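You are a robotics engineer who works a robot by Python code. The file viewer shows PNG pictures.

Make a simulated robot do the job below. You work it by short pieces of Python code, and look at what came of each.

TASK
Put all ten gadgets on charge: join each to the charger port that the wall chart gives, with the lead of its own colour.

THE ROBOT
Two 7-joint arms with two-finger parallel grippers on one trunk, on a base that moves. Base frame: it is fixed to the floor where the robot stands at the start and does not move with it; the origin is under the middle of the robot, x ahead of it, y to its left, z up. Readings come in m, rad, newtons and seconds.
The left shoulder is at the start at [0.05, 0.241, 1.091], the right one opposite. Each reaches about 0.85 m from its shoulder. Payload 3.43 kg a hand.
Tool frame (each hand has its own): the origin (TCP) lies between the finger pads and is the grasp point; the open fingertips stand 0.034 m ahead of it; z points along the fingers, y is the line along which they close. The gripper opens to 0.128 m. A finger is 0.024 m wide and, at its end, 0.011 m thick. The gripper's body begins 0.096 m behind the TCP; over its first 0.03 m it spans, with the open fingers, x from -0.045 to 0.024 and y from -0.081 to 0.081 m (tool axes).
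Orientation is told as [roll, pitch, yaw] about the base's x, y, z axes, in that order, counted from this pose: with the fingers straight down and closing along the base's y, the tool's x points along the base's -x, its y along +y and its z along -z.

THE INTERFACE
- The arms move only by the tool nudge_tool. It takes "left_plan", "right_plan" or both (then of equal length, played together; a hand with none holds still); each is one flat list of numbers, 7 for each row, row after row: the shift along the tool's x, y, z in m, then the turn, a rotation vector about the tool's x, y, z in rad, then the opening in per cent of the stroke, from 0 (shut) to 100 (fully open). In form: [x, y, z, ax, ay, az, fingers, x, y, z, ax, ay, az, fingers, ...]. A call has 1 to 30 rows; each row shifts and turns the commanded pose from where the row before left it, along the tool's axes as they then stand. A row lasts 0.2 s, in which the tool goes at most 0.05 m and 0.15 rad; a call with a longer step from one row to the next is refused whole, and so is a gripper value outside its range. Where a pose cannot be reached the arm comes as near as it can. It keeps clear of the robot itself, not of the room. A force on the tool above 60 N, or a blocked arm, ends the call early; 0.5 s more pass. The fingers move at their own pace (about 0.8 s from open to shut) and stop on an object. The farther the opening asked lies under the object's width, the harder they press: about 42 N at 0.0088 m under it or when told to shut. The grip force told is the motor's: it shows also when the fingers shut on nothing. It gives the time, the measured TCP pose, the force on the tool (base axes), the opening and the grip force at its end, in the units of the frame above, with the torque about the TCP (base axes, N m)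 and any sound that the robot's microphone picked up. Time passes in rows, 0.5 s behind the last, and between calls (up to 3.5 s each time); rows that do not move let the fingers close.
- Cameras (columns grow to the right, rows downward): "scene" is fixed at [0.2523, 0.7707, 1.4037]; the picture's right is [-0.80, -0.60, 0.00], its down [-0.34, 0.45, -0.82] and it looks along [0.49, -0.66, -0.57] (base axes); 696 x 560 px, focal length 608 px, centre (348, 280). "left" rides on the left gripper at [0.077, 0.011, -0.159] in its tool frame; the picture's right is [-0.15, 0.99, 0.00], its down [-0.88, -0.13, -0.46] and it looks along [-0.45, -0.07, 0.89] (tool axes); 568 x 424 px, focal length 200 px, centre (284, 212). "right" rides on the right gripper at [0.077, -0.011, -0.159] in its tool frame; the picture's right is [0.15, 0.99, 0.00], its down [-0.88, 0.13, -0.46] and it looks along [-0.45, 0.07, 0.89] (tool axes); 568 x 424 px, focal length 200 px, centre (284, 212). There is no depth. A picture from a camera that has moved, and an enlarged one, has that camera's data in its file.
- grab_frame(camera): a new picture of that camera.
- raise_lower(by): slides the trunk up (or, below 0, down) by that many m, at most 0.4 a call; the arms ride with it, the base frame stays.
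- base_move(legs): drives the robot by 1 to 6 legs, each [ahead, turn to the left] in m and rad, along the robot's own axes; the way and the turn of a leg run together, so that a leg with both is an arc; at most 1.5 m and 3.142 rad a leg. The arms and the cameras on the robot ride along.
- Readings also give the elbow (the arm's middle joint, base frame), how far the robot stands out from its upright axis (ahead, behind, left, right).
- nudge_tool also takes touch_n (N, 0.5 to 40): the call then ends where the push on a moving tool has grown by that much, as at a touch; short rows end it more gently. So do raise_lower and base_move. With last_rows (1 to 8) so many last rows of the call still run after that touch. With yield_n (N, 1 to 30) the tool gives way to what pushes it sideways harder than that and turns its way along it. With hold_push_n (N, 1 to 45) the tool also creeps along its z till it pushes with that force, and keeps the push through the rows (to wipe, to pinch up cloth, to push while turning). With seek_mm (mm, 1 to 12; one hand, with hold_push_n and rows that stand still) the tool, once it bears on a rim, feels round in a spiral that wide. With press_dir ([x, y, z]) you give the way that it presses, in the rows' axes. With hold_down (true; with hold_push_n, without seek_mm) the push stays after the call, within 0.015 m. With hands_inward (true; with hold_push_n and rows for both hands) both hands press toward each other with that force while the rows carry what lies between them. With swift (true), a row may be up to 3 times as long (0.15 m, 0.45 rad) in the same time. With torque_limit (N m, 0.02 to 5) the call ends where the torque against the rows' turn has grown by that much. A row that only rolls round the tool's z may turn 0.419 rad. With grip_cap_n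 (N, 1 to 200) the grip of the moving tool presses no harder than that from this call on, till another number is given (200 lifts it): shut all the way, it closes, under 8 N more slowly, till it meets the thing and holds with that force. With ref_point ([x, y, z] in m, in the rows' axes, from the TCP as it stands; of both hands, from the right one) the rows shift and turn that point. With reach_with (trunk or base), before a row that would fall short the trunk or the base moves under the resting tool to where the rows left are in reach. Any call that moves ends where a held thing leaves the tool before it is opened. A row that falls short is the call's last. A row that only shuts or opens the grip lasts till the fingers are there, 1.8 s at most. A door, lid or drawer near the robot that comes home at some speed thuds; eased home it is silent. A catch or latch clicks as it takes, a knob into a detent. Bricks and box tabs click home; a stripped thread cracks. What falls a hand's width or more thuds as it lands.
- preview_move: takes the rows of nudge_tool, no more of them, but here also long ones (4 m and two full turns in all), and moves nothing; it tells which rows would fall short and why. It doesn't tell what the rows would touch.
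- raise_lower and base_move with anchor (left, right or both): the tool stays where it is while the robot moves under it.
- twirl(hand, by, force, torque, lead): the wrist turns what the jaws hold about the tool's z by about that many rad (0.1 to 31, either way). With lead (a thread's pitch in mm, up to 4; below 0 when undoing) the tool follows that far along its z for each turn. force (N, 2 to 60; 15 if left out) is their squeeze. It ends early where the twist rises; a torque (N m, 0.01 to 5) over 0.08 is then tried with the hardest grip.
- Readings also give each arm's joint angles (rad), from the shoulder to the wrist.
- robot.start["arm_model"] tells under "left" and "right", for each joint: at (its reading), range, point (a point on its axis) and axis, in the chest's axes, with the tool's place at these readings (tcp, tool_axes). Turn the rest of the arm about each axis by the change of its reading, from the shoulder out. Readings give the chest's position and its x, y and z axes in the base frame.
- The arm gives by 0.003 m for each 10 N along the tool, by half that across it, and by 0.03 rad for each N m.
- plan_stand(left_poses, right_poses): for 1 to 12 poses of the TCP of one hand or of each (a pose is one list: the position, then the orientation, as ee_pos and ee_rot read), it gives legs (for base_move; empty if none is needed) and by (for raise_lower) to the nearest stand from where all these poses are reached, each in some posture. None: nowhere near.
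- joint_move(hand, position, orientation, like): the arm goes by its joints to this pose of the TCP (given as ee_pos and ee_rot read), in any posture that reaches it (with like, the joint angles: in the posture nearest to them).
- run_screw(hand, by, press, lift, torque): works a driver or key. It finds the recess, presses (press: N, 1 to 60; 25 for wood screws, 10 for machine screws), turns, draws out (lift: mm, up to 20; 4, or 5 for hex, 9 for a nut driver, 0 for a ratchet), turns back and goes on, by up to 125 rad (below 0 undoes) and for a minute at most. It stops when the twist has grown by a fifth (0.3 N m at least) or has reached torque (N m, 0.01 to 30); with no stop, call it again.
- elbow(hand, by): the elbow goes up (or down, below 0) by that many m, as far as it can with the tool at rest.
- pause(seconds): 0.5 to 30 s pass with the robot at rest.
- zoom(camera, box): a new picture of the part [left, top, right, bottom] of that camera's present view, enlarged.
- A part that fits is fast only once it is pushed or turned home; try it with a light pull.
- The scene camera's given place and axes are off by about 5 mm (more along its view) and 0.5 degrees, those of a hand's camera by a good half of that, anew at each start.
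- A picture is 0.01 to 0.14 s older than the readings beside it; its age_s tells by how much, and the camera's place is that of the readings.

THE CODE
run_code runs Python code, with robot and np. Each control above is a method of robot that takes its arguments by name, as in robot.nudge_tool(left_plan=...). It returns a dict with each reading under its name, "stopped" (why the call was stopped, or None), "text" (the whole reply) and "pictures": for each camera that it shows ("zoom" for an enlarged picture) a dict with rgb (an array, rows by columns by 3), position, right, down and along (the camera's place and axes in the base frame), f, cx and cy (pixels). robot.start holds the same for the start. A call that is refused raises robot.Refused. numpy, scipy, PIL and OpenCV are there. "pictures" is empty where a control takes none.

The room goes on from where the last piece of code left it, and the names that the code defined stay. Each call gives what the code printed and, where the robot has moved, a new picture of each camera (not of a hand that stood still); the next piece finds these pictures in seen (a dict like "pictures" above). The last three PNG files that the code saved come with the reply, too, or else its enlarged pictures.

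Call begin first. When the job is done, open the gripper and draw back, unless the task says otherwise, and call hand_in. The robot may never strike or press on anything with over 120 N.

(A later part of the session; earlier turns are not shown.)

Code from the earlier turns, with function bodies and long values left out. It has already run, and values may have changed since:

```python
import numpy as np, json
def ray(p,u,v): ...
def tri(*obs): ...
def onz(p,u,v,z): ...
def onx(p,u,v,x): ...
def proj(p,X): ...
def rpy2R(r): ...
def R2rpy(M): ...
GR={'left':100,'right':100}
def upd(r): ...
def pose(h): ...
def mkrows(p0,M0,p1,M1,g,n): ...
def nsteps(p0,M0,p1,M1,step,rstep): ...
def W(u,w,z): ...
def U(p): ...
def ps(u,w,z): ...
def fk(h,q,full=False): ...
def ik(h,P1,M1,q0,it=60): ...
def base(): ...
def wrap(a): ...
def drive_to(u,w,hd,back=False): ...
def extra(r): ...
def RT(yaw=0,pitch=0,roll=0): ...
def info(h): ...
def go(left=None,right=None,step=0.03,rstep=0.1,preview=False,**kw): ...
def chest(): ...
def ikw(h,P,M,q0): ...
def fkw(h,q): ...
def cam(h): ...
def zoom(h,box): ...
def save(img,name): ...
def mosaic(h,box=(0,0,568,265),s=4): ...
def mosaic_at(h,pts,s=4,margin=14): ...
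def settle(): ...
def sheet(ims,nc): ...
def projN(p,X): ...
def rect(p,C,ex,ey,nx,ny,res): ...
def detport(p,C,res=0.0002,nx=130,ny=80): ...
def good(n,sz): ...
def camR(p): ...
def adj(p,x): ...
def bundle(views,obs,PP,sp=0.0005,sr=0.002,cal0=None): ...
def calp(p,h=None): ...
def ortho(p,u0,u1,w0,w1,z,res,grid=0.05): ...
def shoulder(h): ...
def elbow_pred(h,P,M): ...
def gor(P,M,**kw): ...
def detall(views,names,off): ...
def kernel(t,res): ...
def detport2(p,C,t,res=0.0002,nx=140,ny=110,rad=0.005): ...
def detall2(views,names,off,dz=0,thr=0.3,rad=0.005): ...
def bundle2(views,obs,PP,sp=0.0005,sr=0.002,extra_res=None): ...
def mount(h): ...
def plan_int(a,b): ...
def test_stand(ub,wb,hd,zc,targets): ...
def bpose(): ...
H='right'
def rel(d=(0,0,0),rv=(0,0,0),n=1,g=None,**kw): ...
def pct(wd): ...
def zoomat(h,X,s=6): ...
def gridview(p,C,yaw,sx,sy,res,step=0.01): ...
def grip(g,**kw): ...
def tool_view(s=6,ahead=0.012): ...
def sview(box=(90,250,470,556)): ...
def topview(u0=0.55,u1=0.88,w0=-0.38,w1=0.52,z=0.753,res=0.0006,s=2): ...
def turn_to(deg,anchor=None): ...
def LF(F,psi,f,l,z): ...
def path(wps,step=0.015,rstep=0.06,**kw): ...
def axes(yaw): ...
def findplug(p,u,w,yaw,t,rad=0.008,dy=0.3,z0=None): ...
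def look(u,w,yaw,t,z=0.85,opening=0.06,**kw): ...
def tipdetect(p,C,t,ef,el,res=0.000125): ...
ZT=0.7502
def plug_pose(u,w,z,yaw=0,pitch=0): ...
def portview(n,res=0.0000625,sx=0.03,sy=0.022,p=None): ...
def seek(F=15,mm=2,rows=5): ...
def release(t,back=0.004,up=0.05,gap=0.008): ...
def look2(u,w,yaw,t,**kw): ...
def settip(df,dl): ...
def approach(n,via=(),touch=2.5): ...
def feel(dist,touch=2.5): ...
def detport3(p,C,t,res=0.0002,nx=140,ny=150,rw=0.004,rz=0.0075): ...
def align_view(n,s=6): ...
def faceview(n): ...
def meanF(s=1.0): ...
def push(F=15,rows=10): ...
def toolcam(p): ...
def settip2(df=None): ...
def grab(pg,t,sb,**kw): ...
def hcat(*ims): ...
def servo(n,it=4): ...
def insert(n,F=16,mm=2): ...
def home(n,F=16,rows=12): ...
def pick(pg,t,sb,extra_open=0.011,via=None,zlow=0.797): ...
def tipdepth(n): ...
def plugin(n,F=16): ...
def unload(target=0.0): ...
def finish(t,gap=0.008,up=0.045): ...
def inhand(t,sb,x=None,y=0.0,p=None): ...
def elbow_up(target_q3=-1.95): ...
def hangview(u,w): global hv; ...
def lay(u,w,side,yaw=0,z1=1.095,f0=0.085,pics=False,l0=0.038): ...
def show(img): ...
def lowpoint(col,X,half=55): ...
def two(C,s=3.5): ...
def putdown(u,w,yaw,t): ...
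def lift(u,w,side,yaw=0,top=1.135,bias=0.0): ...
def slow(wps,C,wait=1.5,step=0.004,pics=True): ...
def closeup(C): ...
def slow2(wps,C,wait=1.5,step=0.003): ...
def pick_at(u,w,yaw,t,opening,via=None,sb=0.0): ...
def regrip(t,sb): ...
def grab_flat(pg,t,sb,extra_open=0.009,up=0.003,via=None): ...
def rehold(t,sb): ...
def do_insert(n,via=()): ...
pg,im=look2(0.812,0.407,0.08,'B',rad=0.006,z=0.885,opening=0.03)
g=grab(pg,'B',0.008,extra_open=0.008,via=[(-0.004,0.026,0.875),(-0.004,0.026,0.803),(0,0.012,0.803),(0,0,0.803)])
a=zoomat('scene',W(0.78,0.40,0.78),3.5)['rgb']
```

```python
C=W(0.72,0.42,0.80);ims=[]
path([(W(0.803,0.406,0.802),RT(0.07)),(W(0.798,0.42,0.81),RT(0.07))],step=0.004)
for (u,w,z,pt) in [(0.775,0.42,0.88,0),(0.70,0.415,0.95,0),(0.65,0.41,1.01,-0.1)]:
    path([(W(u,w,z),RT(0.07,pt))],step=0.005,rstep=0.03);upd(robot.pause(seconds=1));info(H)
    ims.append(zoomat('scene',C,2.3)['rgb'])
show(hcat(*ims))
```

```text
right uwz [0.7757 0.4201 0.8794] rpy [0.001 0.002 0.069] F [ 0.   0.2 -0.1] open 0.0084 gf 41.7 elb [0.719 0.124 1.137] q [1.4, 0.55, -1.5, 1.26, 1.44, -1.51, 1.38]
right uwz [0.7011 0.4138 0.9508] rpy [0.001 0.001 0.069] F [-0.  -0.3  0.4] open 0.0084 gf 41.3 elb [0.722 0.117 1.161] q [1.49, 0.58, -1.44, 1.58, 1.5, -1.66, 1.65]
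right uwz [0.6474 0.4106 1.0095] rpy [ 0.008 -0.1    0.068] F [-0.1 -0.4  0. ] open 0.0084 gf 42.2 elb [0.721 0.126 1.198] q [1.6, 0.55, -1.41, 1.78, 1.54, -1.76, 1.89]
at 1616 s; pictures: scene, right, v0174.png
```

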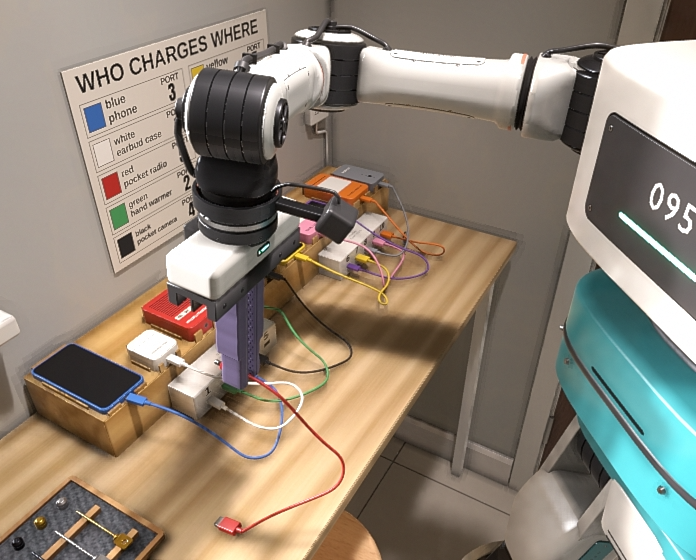

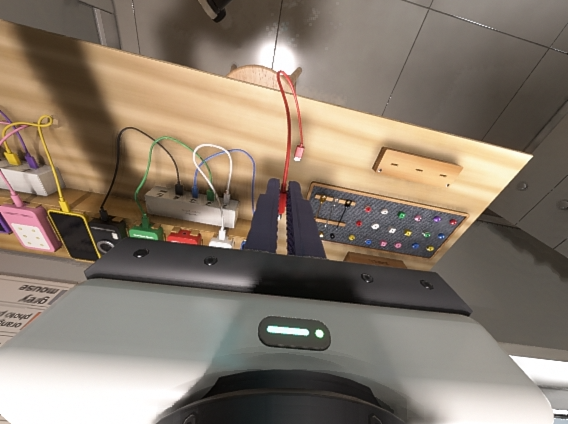

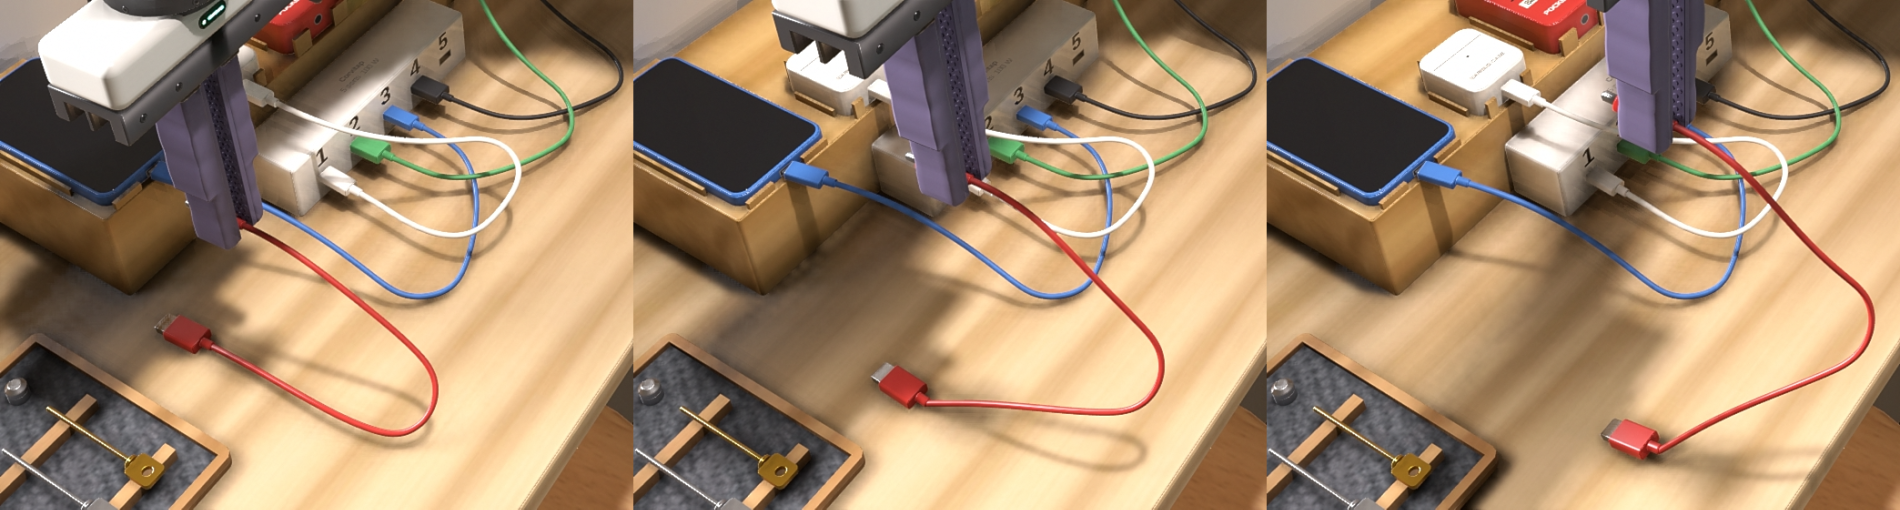

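```python
C=W(0.65,0.32,0.80);ims=[]
for (u,w,z,pt) in [(0.64,0.36,1.03,-0.15),(0.645,0.29,1.035,-0.15),(0.65,0.22,1.035,-0.15)]:
    path([(W(u,w,z),RT(0.0,pt))],step=0.005,rstep=0.03);upd(robot.pause(seconds=0.7));info(H)
    ims.append(two(C,2.5))
show(hcat(*ims))
```

```text
right uwz [0.6415 0.3596 1.0299] rpy [-0.009 -0.15   0.009] F [0.8 0.4 0.4] open 0.0084 gf 41.9 elb [0.725 0.09  1.217] q [1.7, 0.66, -1.45, 1.97, 1.62, -1.79, 2.03]
right uwz [0.6447 0.2908 1.034 ] rpy [ 0.002 -0.152 -0.   ] F [-0.5  0.1  0.6] open 0.0084 gf 42.6 elb [0.727 0.02  1.216] q [1.71, 0.89, -1.42, 2.19, 1.66, -1.8, 2.03]
right uwz [0.6508 0.2194 1.0345] rpy [ 0.002 -0.152 -0.   ] F [-0.8  0.8  0.3] open 0.0084 gf 42.3 elb [ 0.71  -0.058  1.206] q [1.7, 1.15, -1.37, 2.36, 1.7, -1.81, 1.94]
at 1629 s; pictures: scene, right, v0175.png
```

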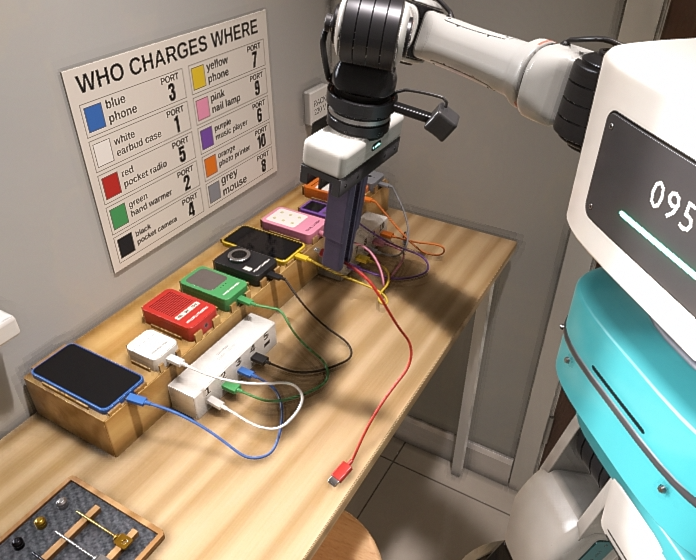

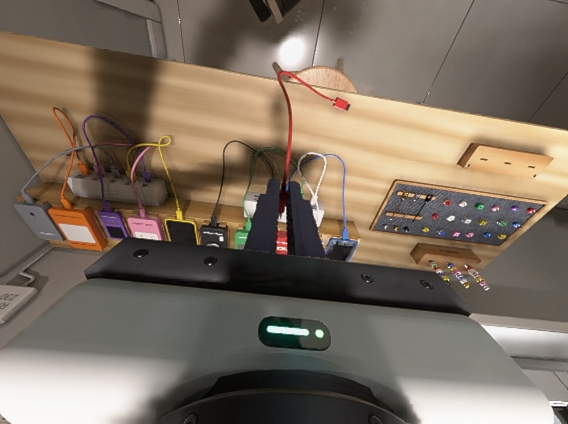

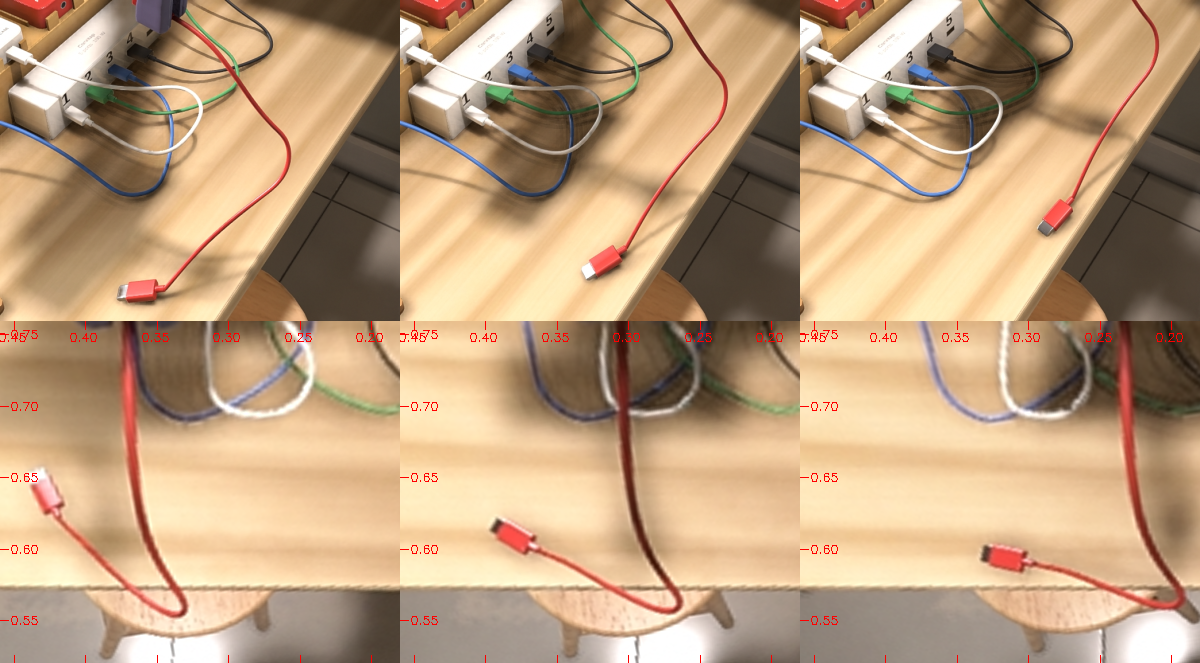

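```python
C=W(0.66,0.22,0.80);ims=[]
for (u,w,z,pt) in [(0.72,0.20,1.035,-0.15),(0.735,0.14,1.035,-0.15)]:
    path([(W(u,w,z),RT(0.0,pt))],step=0.005,rstep=0.03);upd(robot.pause(seconds=0.7));info(H)
    ims.append(two(C,2.5))
turn_to(32,'right');info(H);ims.append(two(C,2.5))
show(hcat(*ims))
```

```text
right uwz [0.7199 0.1996 1.0351] rpy [ 0.002 -0.152 -0.   ] F [ 0.2 -0.3 -1. ] open 0.0084 gf 41.5 elb [ 0.696 -0.092  1.196] q [1.67, 1.27, -1.36, 2.19, 1.62, -1.81, 1.64]
right uwz [0.7373 0.1389 1.0357] rpy [-0.002 -0.146  0.002] F [0.3 0.5 0.2] open 0.0084 gf 41.8 elb [ 0.661 -0.147  1.194] q [1.65, 1.48, -1.33, 2.22, 1.62, -1.81, 1.46]
base [ 0.2187  0.1974 32.1184]
right uwz [0.7366 0.139  1.0358] rpy [-0.006 -0.149 -0.009] F [0.2 0.3 0.5] open 0.0084 gf 42.2 elb [ 0.653 -0.151  1.2  ] q [1.7, 1.19, -1.41, 2.08, 1.6, -1.78, 1.45]
at 1640 s; pictures: scene, right, left, v0176.png
```

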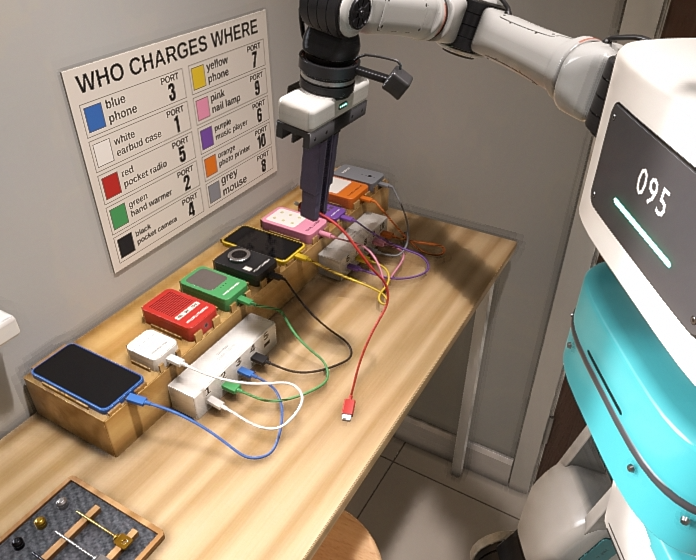

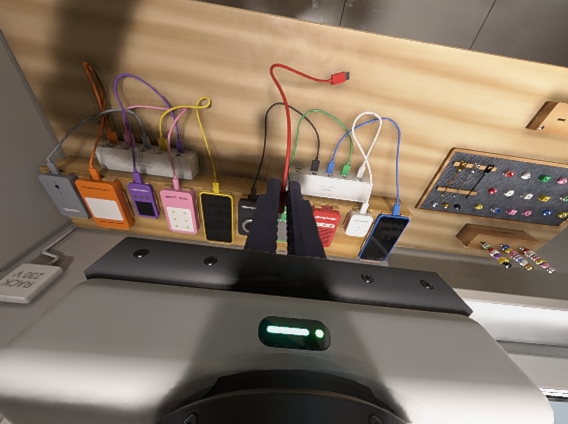

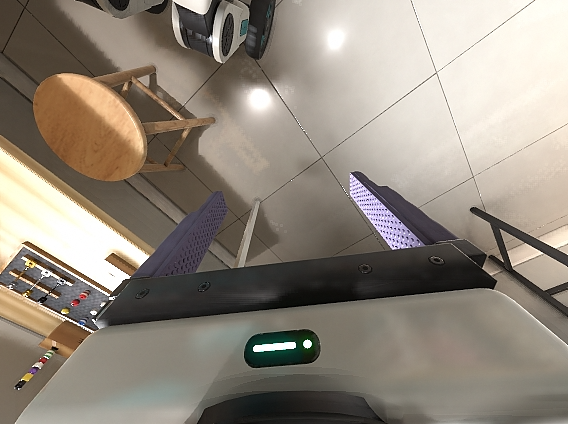

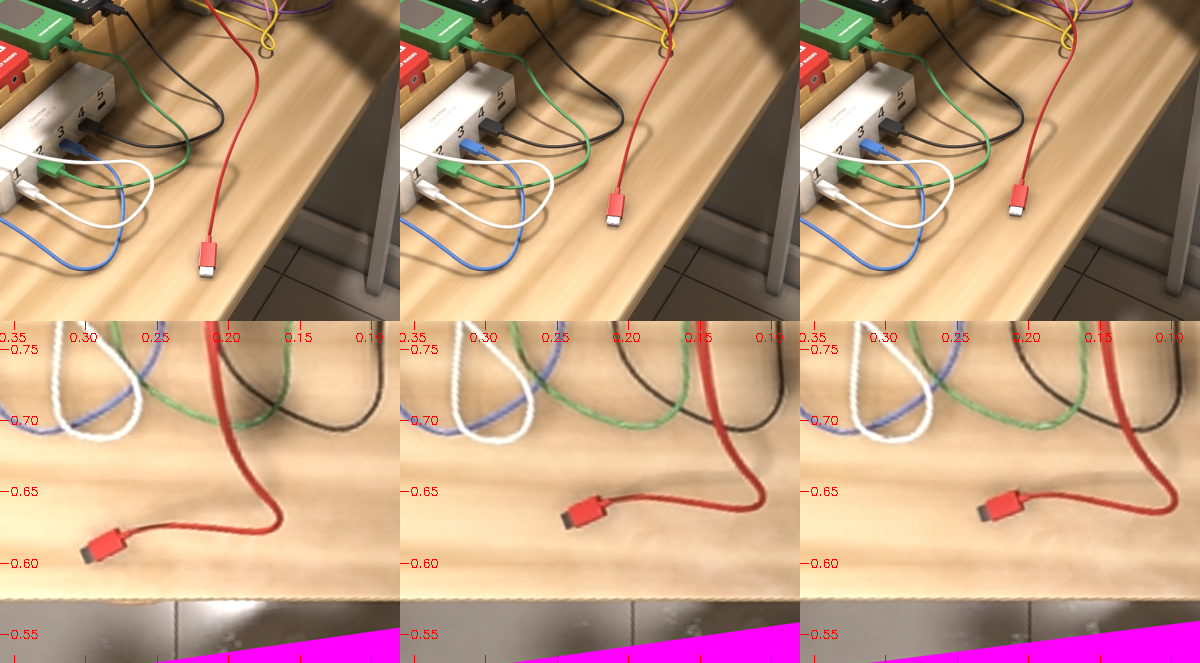

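```python
C=W(0.68,0.22,0.80);ims=[]
for (u,w,z,pt) in [(0.75,0.165,0.96,-0.05),(0.785,0.215,0.90,0),(0.815,0.243,0.868,0)]:
    path([(W(u,w,z),RT(0.0,pt))],step=0.004,rstep=0.03);upd(robot.pause(seconds=1));info(H)
    ims.append(two(C,2.5))
show(hcat(*ims))
```

```text
right uwz [0.7483 0.1651 0.9617] rpy [-0.003 -0.052 -0.002] F [ 0.   0.4 -0.5] open 0.0084 gf 42.2 elb [ 0.665 -0.127  1.178] q [1.53, 1.11, -1.48, 1.96, 1.53, -1.63, 1.4]
right uwz [0.7865 0.216  0.8992] rpy [0.005 0.002 0.007] F [ 0.5 -0.5 -0.3] open 0.0084 gf 42.7 elb [ 0.688 -0.066  1.156] q [1.46, 0.91, -1.56, 1.66, 1.5, -1.5, 1.3]
right uwz [0.8137 0.242  0.8678] rpy [-0.005  0.001 -0.001] F [ 0.8  0.5 -0.1] open 0.0084 gf 42.0 elb [ 0.698 -0.034  1.144] q [1.41, 0.78, -1.56, 1.45, 1.47, -1.46, 1.24]
at 1655 s; pictures: scene, right, v0177.png
```

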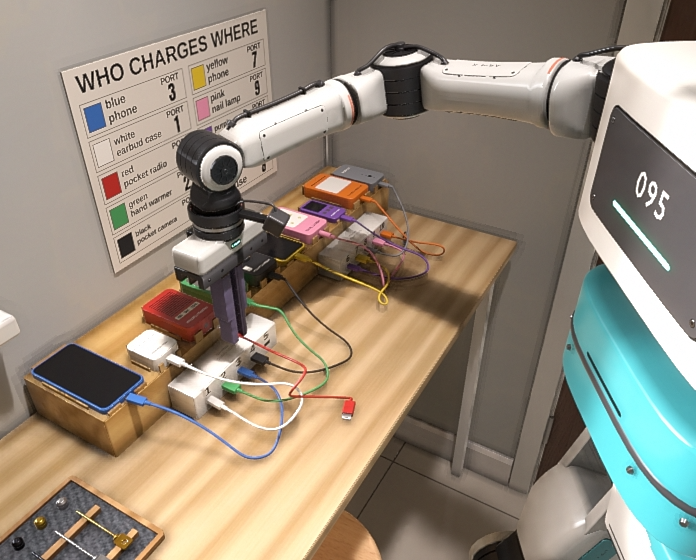

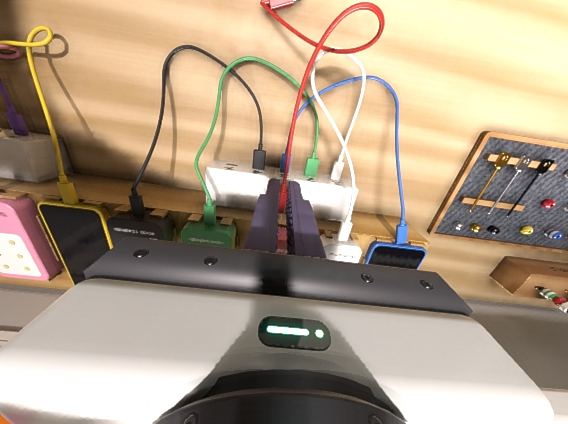

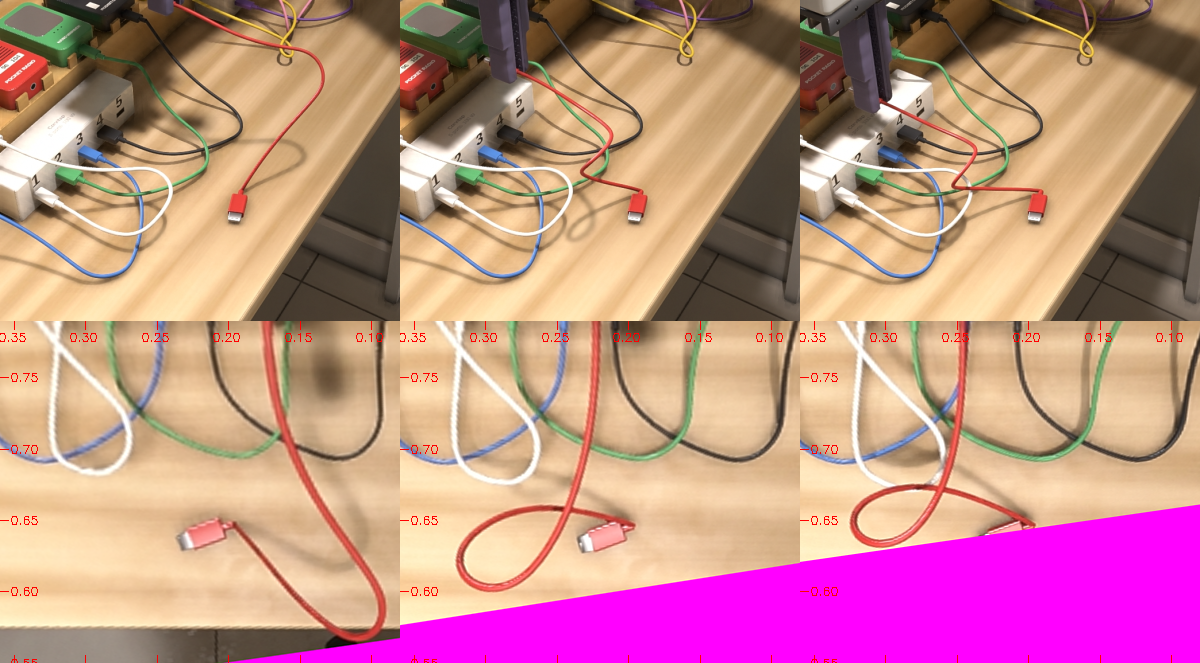

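```python
snap=do_insert('red')
```

```text
right uwz [0.8323 0.2425 0.8608] rpy [ 0.002  0.006 -0.   ] F [ 0.4 -0.8 -0.8] open 0.0084 gf 41.9 elb [ 0.696 -0.027  1.139] q [1.4, 0.76, -1.56, 1.36, 1.48, -1.44, 1.17]
red score 0.19 port-map [-1.2  0.5 -0.7] port-tip [5.  1.2 0.2] by ee [5.1 0.4 1.4] ypr [-0.003  0.001  0.   ]
red score 0.19 port-map [-1.2  0.5 -0.7] port-tip [5.  1.2 0.2] by ee [5.1 0.4 1.4] ypr [-0.003  0.001  0.   ]
red score 0.20 port-map [-0.8 -0.9 -0.5] port-tip [ 5.3 -0.3 -1. ] by ee [ 6.3 -0.6 -1.1] ypr [-0.003  0.001  0.   ]
servo True -0.000270955035277238 -0.0003232113665462872
advance [ 7.7  0.6 -1. ] tip-port [ 1.3  1.3 -0. ] clock 1660.4 snap False
right uwz [0.8388 0.244  0.8623] rpy [ 0.006  0.011 -0.   ] F [-6.3 -1.3  0.8] open 0.0084 gf 41.7 elb [ 0.697 -0.021  1.138] q [1.4, 0.74, -1.55, 1.31, 1.48, -1.45, 1.13]
  >> heard: snap
advance [ 7.  -0.1  0.8] tip-port [7.9 1.1 0.3] clock 1663.0 snap True
right uwz [0.8459 0.2439 0.8631] rpy [0.002 0.026 0.001] F [-16.4  -3.    1.8] open 0.0084 gf 41.6 elb [ 0.698 -0.009  1.136] q [1.4, 0.72, -1.54, 1.25, 1.5, -1.46, 1.09]
snap True
at 1663 s; pictures: scene, right, v0178.png
```

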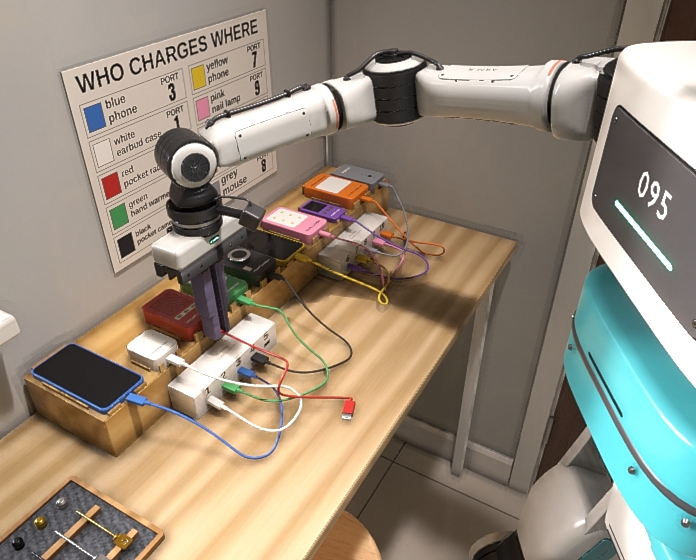

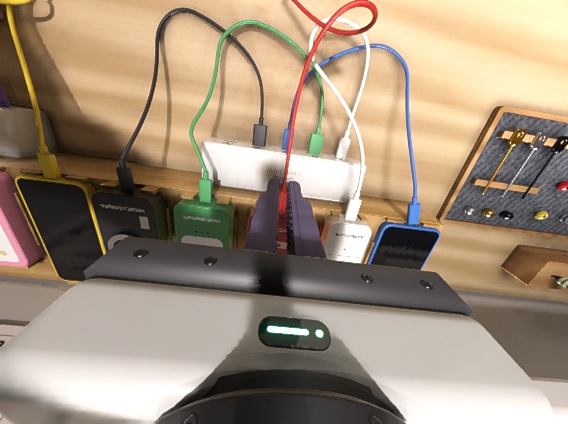

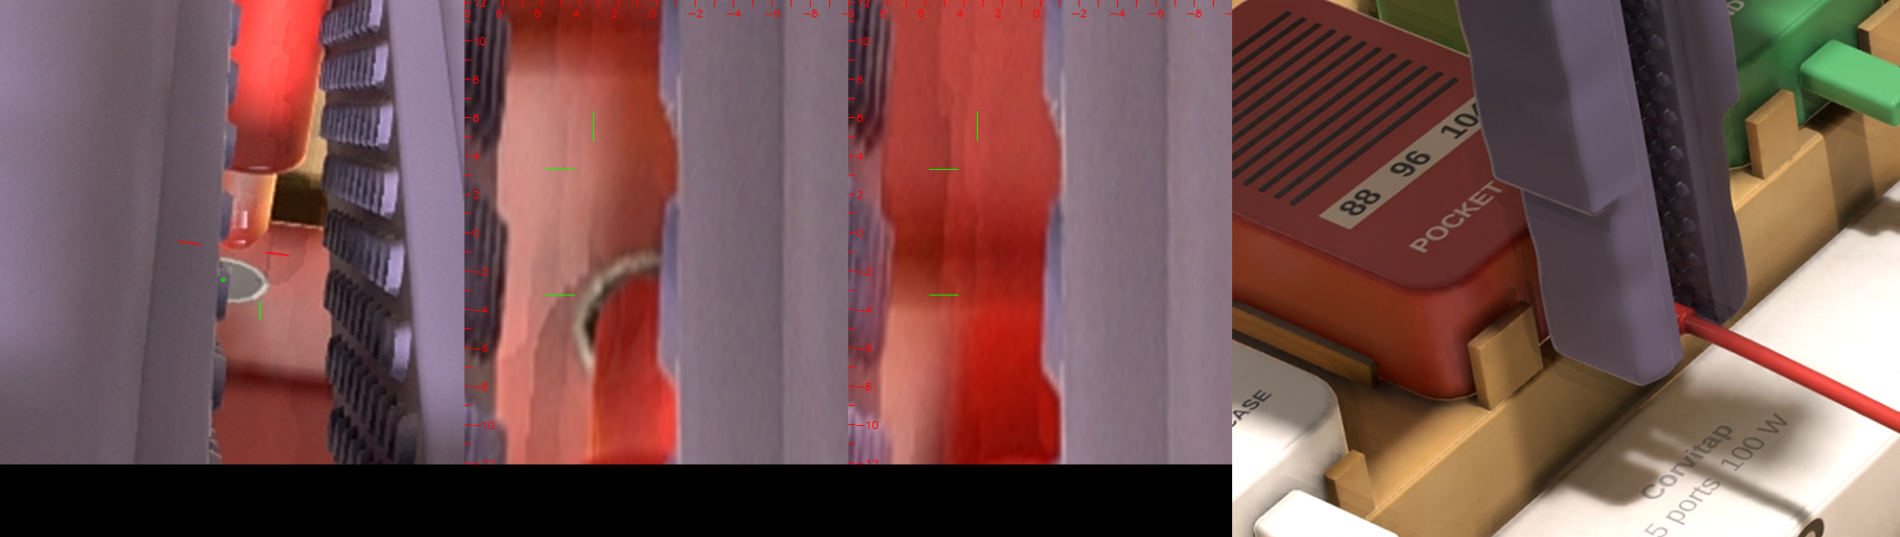

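```python
finish('B',gap=0.007,up=0.07)
path([(W(0.74,0.22,0.95),RT(0.8)),(W(0.65,0.215,0.92),RT(1.7))],step=0.02,rstep=0.1)
pg,im=look2(0.638,0.218,1.95,'A',rad=0.012,z=0.89,opening=0.04);info(H);show(hcat(im,zoomat('scene',W(0.67,0.24,0.77),4)['rgb']))
```

```text
pull test [ 1.7  1.3 -0. ] moved mm [0. 0. 0.]
rest [-0.7 -1.9  0.6]
plug [0.6422 0.2153 1.92  ]
right uwz [0.6414 0.2134 0.8908] rpy [ 0.005 -0.002  1.952] F [-0.3  0.3 -0.2] open 0.0405 gf 0.0 elb [ 0.685 -0.084  1.146] q [1.41, 0.96, -1.58, 2.17, 1.42, -1.51, -0.17]
at 1678 s; pictures: scene, right, v0179.png
```

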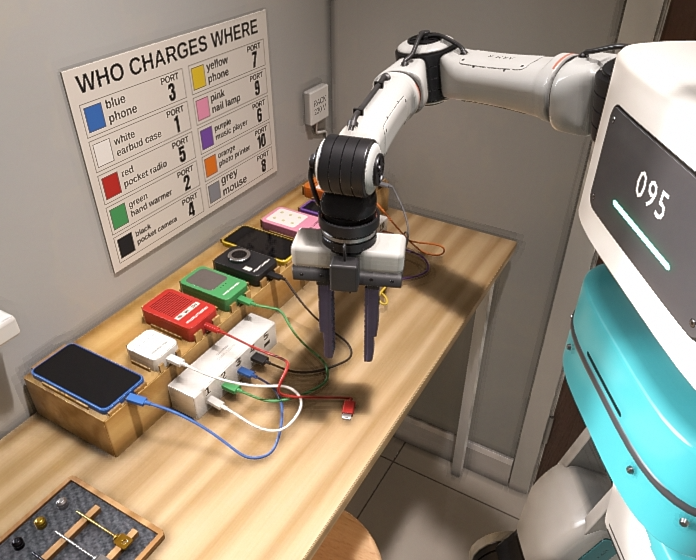

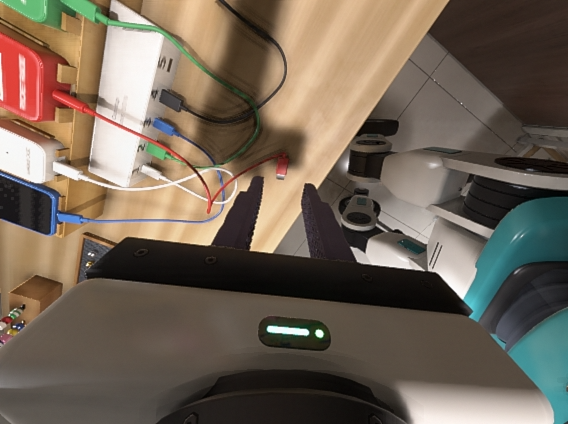

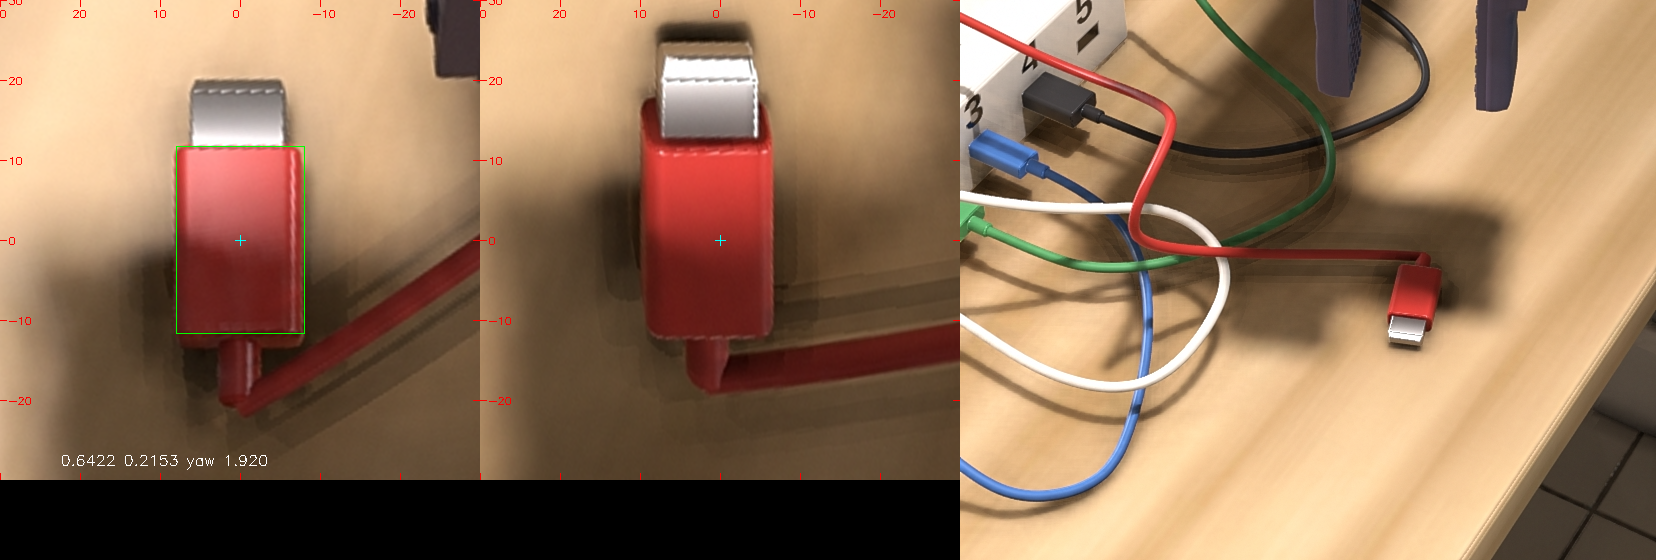

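```python
g=pick(pg,'A',-0.0075,extra_open=0.007)
if g is not None:
    tail=LF(pg,pg[2],-0.020,0,0);tu=U(tail);P=U(pose(H)[0]);dist=np.hypot(*(P-tu)[:2]);print(tu,dist)
    rel((0,0,0.002),n=2)
    path([(LF(tu,y,dist,0,0.788),RT(y)) for y in (2.2,2.5,2.8,3.05)],step=0.004,rstep=0.05);settle()
    rel((0,0,-0.007),n=7,touch_n=2.5);rel((0,0,0.0006));upd(robot.pause(seconds=1));info(H)
    a=tool_view(4)['rgb']
    grip(pct(0.022));settle();ef,el=axes(3.05)
    rel(U(-ef*0.013),n=8);settle();info(H)
    show(hcat(g,a,tool_view()['rgb']));show(zoomat('scene',W(0.64,0.2,0.76),7)['rgb'])
```

```text
touch z 0.7842 True
right uwz [0.6404 0.2225 0.7855] rpy [ 0.    -0.001  1.916] F [0.2 0.1 0.2] open 0.0145 gf 41.8 elb [ 0.679 -0.064  1.103] q [1.21, 0.87, -1.7, 2.03, 1.18, -1.32, -0.14]
[0.649  0.1965 0.    ] 0.027439301444038455
right uwz [0.6227 0.1983 0.785 ] rpy [-0.002  0.004  3.042] F [ 0.8 -0.5 -0.4] open 0.0145 gf 42.2 elb [ 0.681 -0.081  1.12 ] q [1.3, 0.93, -1.84, 2.14, 1.16, -1.26, -1.19]
right uwz [0.6344 0.1983 0.7847] rpy [-0.004  0.005  3.052] F [-0.  -0.3 -1. ] open 0.0217 gf 0.0 elb [ 0.681 -0.083  1.12 ] q [1.31, 0.94, -1.83, 2.1, 1.18, -1.25, -1.24]
at 1700 s; pictures: scene, right, v0180.png, v0181.png
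```

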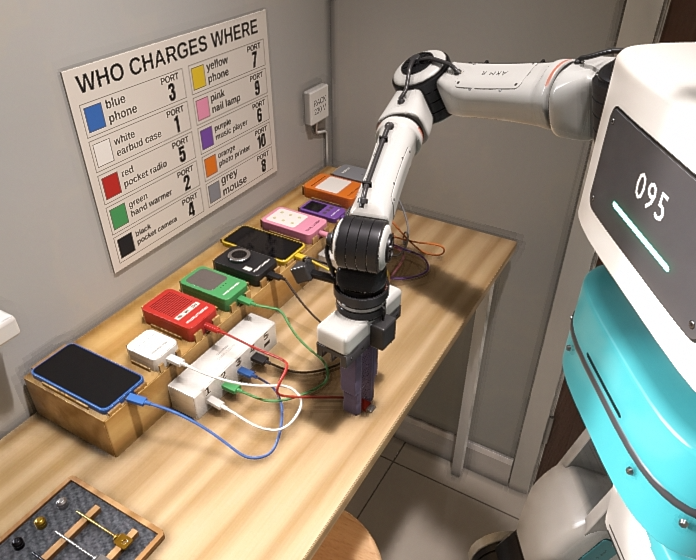

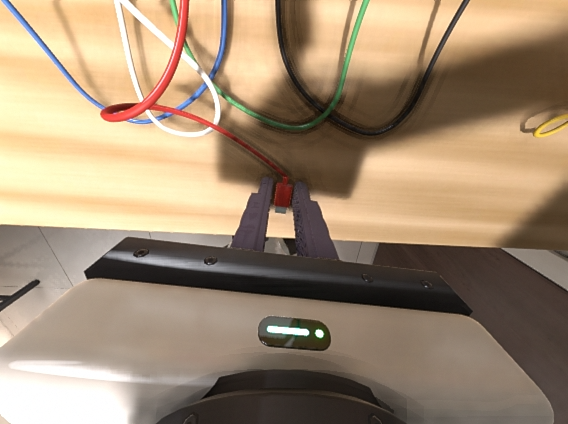

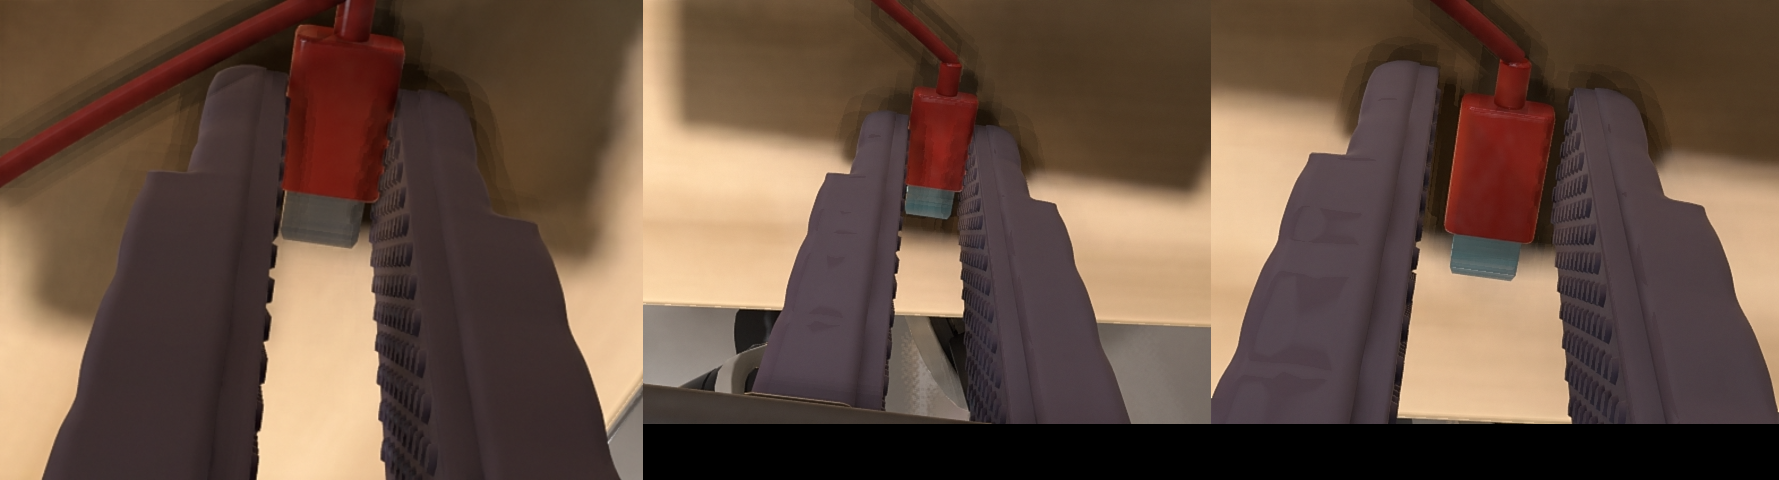

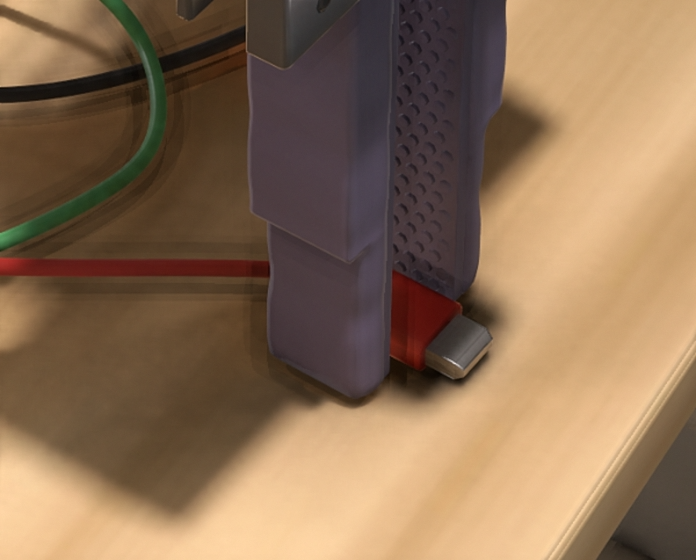

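```python
a=regrip('A',0.005);show(hcat(a,settip2()))
C=W(0.73,0.21,0.85);ims=[]
for (u,w,z,yw) in [(0.645,0.19,0.88,3.05),(0.70,0.16,0.97,2.9),(0.76,0.14,0.98,2.3)]:
    path([(W(u,w,z),RT(yw))],step=0.006,rstep=0.06);upd(robot.pause(seconds=1));info(H)
    ims.append(zoomat('scene',C,2.6)['rgb'])
show(hcat(*ims))
```

```text
touch z 0.7834 True
right uwz [0.6345 0.1983 0.7846] rpy [-0.004  0.005  3.052] F [ 0.2  0.2 -0.2] open 0.0144 gf 42.1 elb [ 0.679 -0.081  1.123] q [1.31, 0.94, -1.83, 2.1, 1.18, -1.25, -1.25]
tip_t [-0.0236  0.      0.0303]
right uwz [0.6447 0.1907 0.8791] rpy [ 0.001 -0.004  3.043] F [ 0.3 -0.   0.1] open 0.0144 gf 42.4 elb [ 0.674 -0.105  1.158] q [1.48, 1.03, -1.7, 2.2, 1.41, -1.44, -1.3]
right uwz [0.703  0.16   0.9714] rpy [0.003 0.002 2.9  ] F [ 0.2 -0.1 -0.7] open 0.0144 gf 42.3 elb [ 0.662 -0.137  1.188] q [1.65, 1.15, -1.56, 2.09, 1.64, -1.63, -1.4]
right uwz [0.7567 0.1398 0.9799] rpy [0.    0.001 2.306] F [ 0.3 -0.8 -0.1] open 0.0144 gf 42.0 elb [ 0.659 -0.142  1.191] q [1.67, 1.17, -1.57, 1.91, 1.64, -1.65, -1.01]
at 1717 s; pictures: scene, right, v0182.png, v0183.png
```

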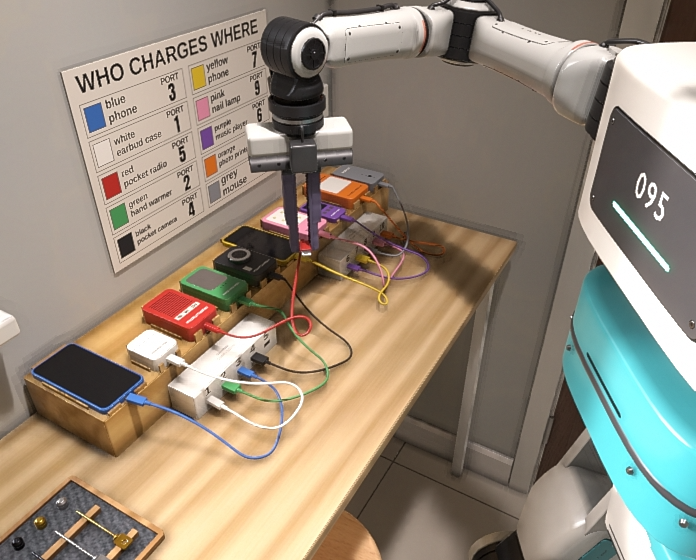

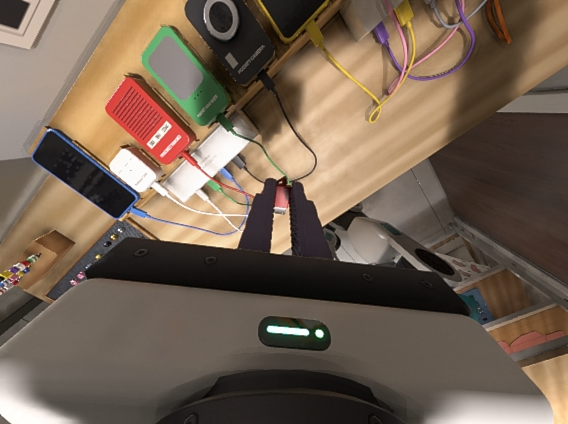

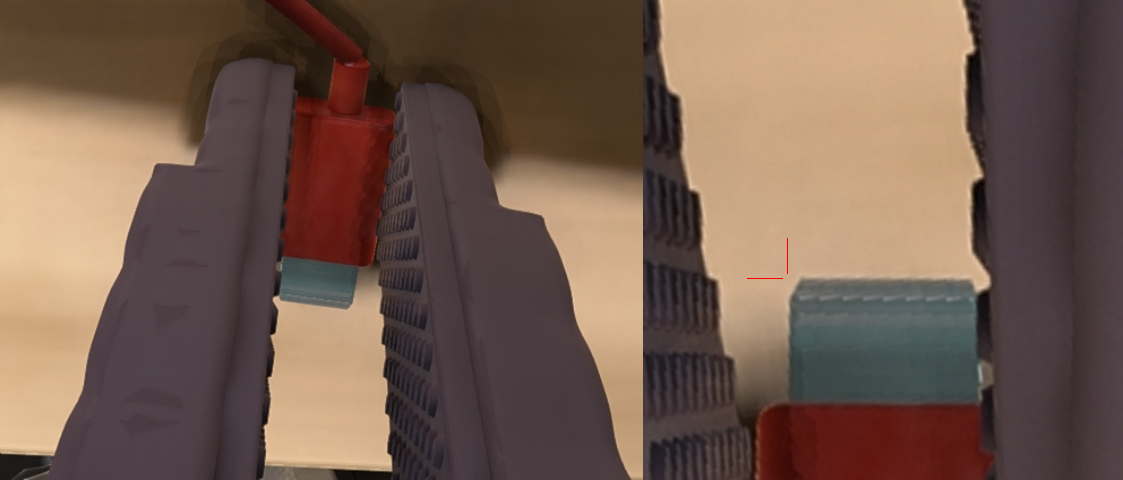

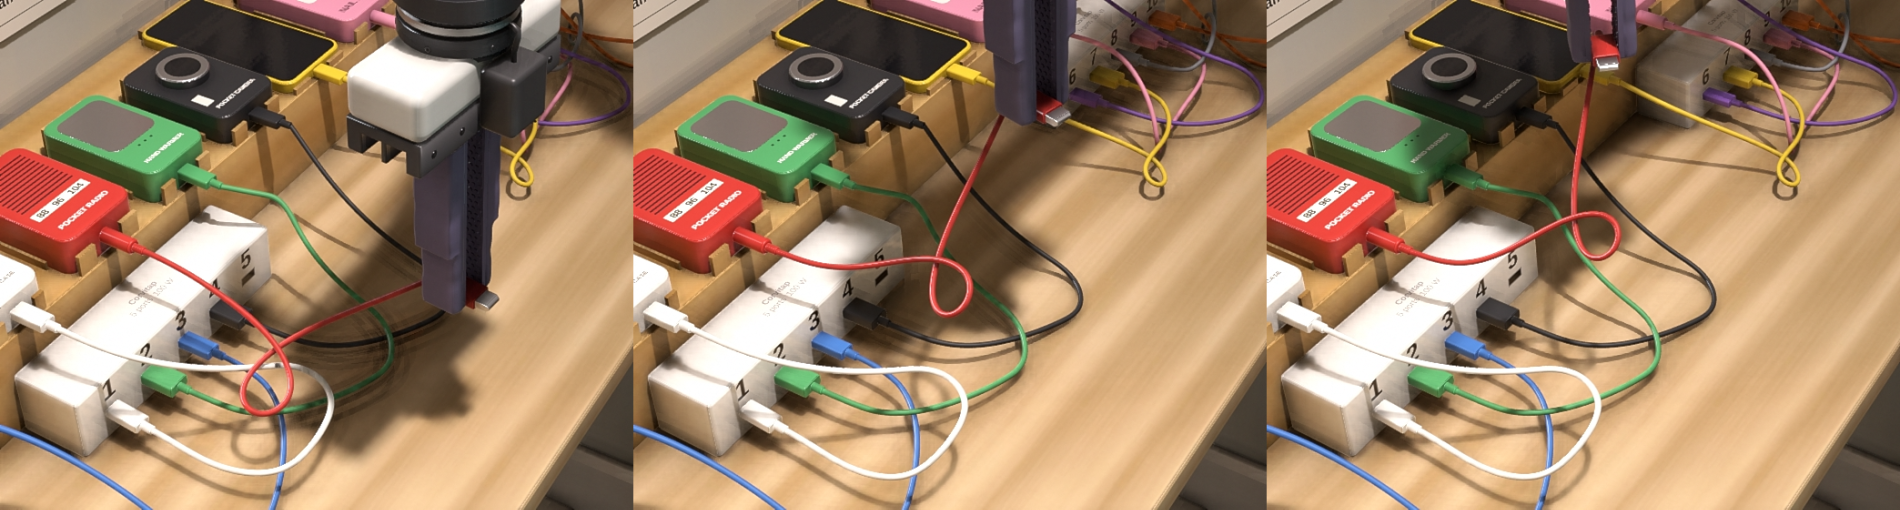

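```python
C=W(0.75,0.20,0.83);ims=[]
path([(W(0.775,0.155,0.975),RT(1.1)),(W(0.80,0.175,0.965),RT(0))],step=0.005,rstep=0.06);upd(robot.pause(seconds=1.5));info(H)
ims.append(zoomat('scene',C,2.8)['rgb'])
for (u,w,z,yw) in [(0.795,0.185,0.90,0),(0.776,0.19,0.85,0)]:
    path([(W(u,w,z),RT(yw))],step=0.004,rstep=0.06);upd(robot.pause(seconds=1));info(H)
    ims.append(zoomat('scene',C,2.8)['rgb'])
show(hcat(*ims))
```

```text
right uwz [0.8003 0.175  0.9658] rpy [-0.     0.002 -0.   ] F [-0.2  0.3  0.2] open 0.0144 gf 41.6 elb [ 0.681 -0.1    1.194] q [1.68, 1.02, -1.64, 1.68, 1.63, -1.59, 1.22]
right uwz [0.7961 0.1857 0.8999] rpy [-0.     0.002 -0.   ] F [-0.3  0.1 -0.2] open 0.0144 gf 41.7 elb [ 0.683 -0.092  1.171] q [1.55, 0.99, -1.67, 1.68, 1.55, -1.46, 1.25]
right uwz [0.7768 0.1894 0.8497] rpy [ 0.003 -0.006  0.001] F [ 1.1 -0.1 -0.6] open 0.0144 gf 42.4 elb [ 0.683 -0.088  1.154] q [1.45, 0.98, -1.72, 1.72, 1.46, -1.34, 1.32]
at 1736 s; pictures: scene, right, v0184.png
```

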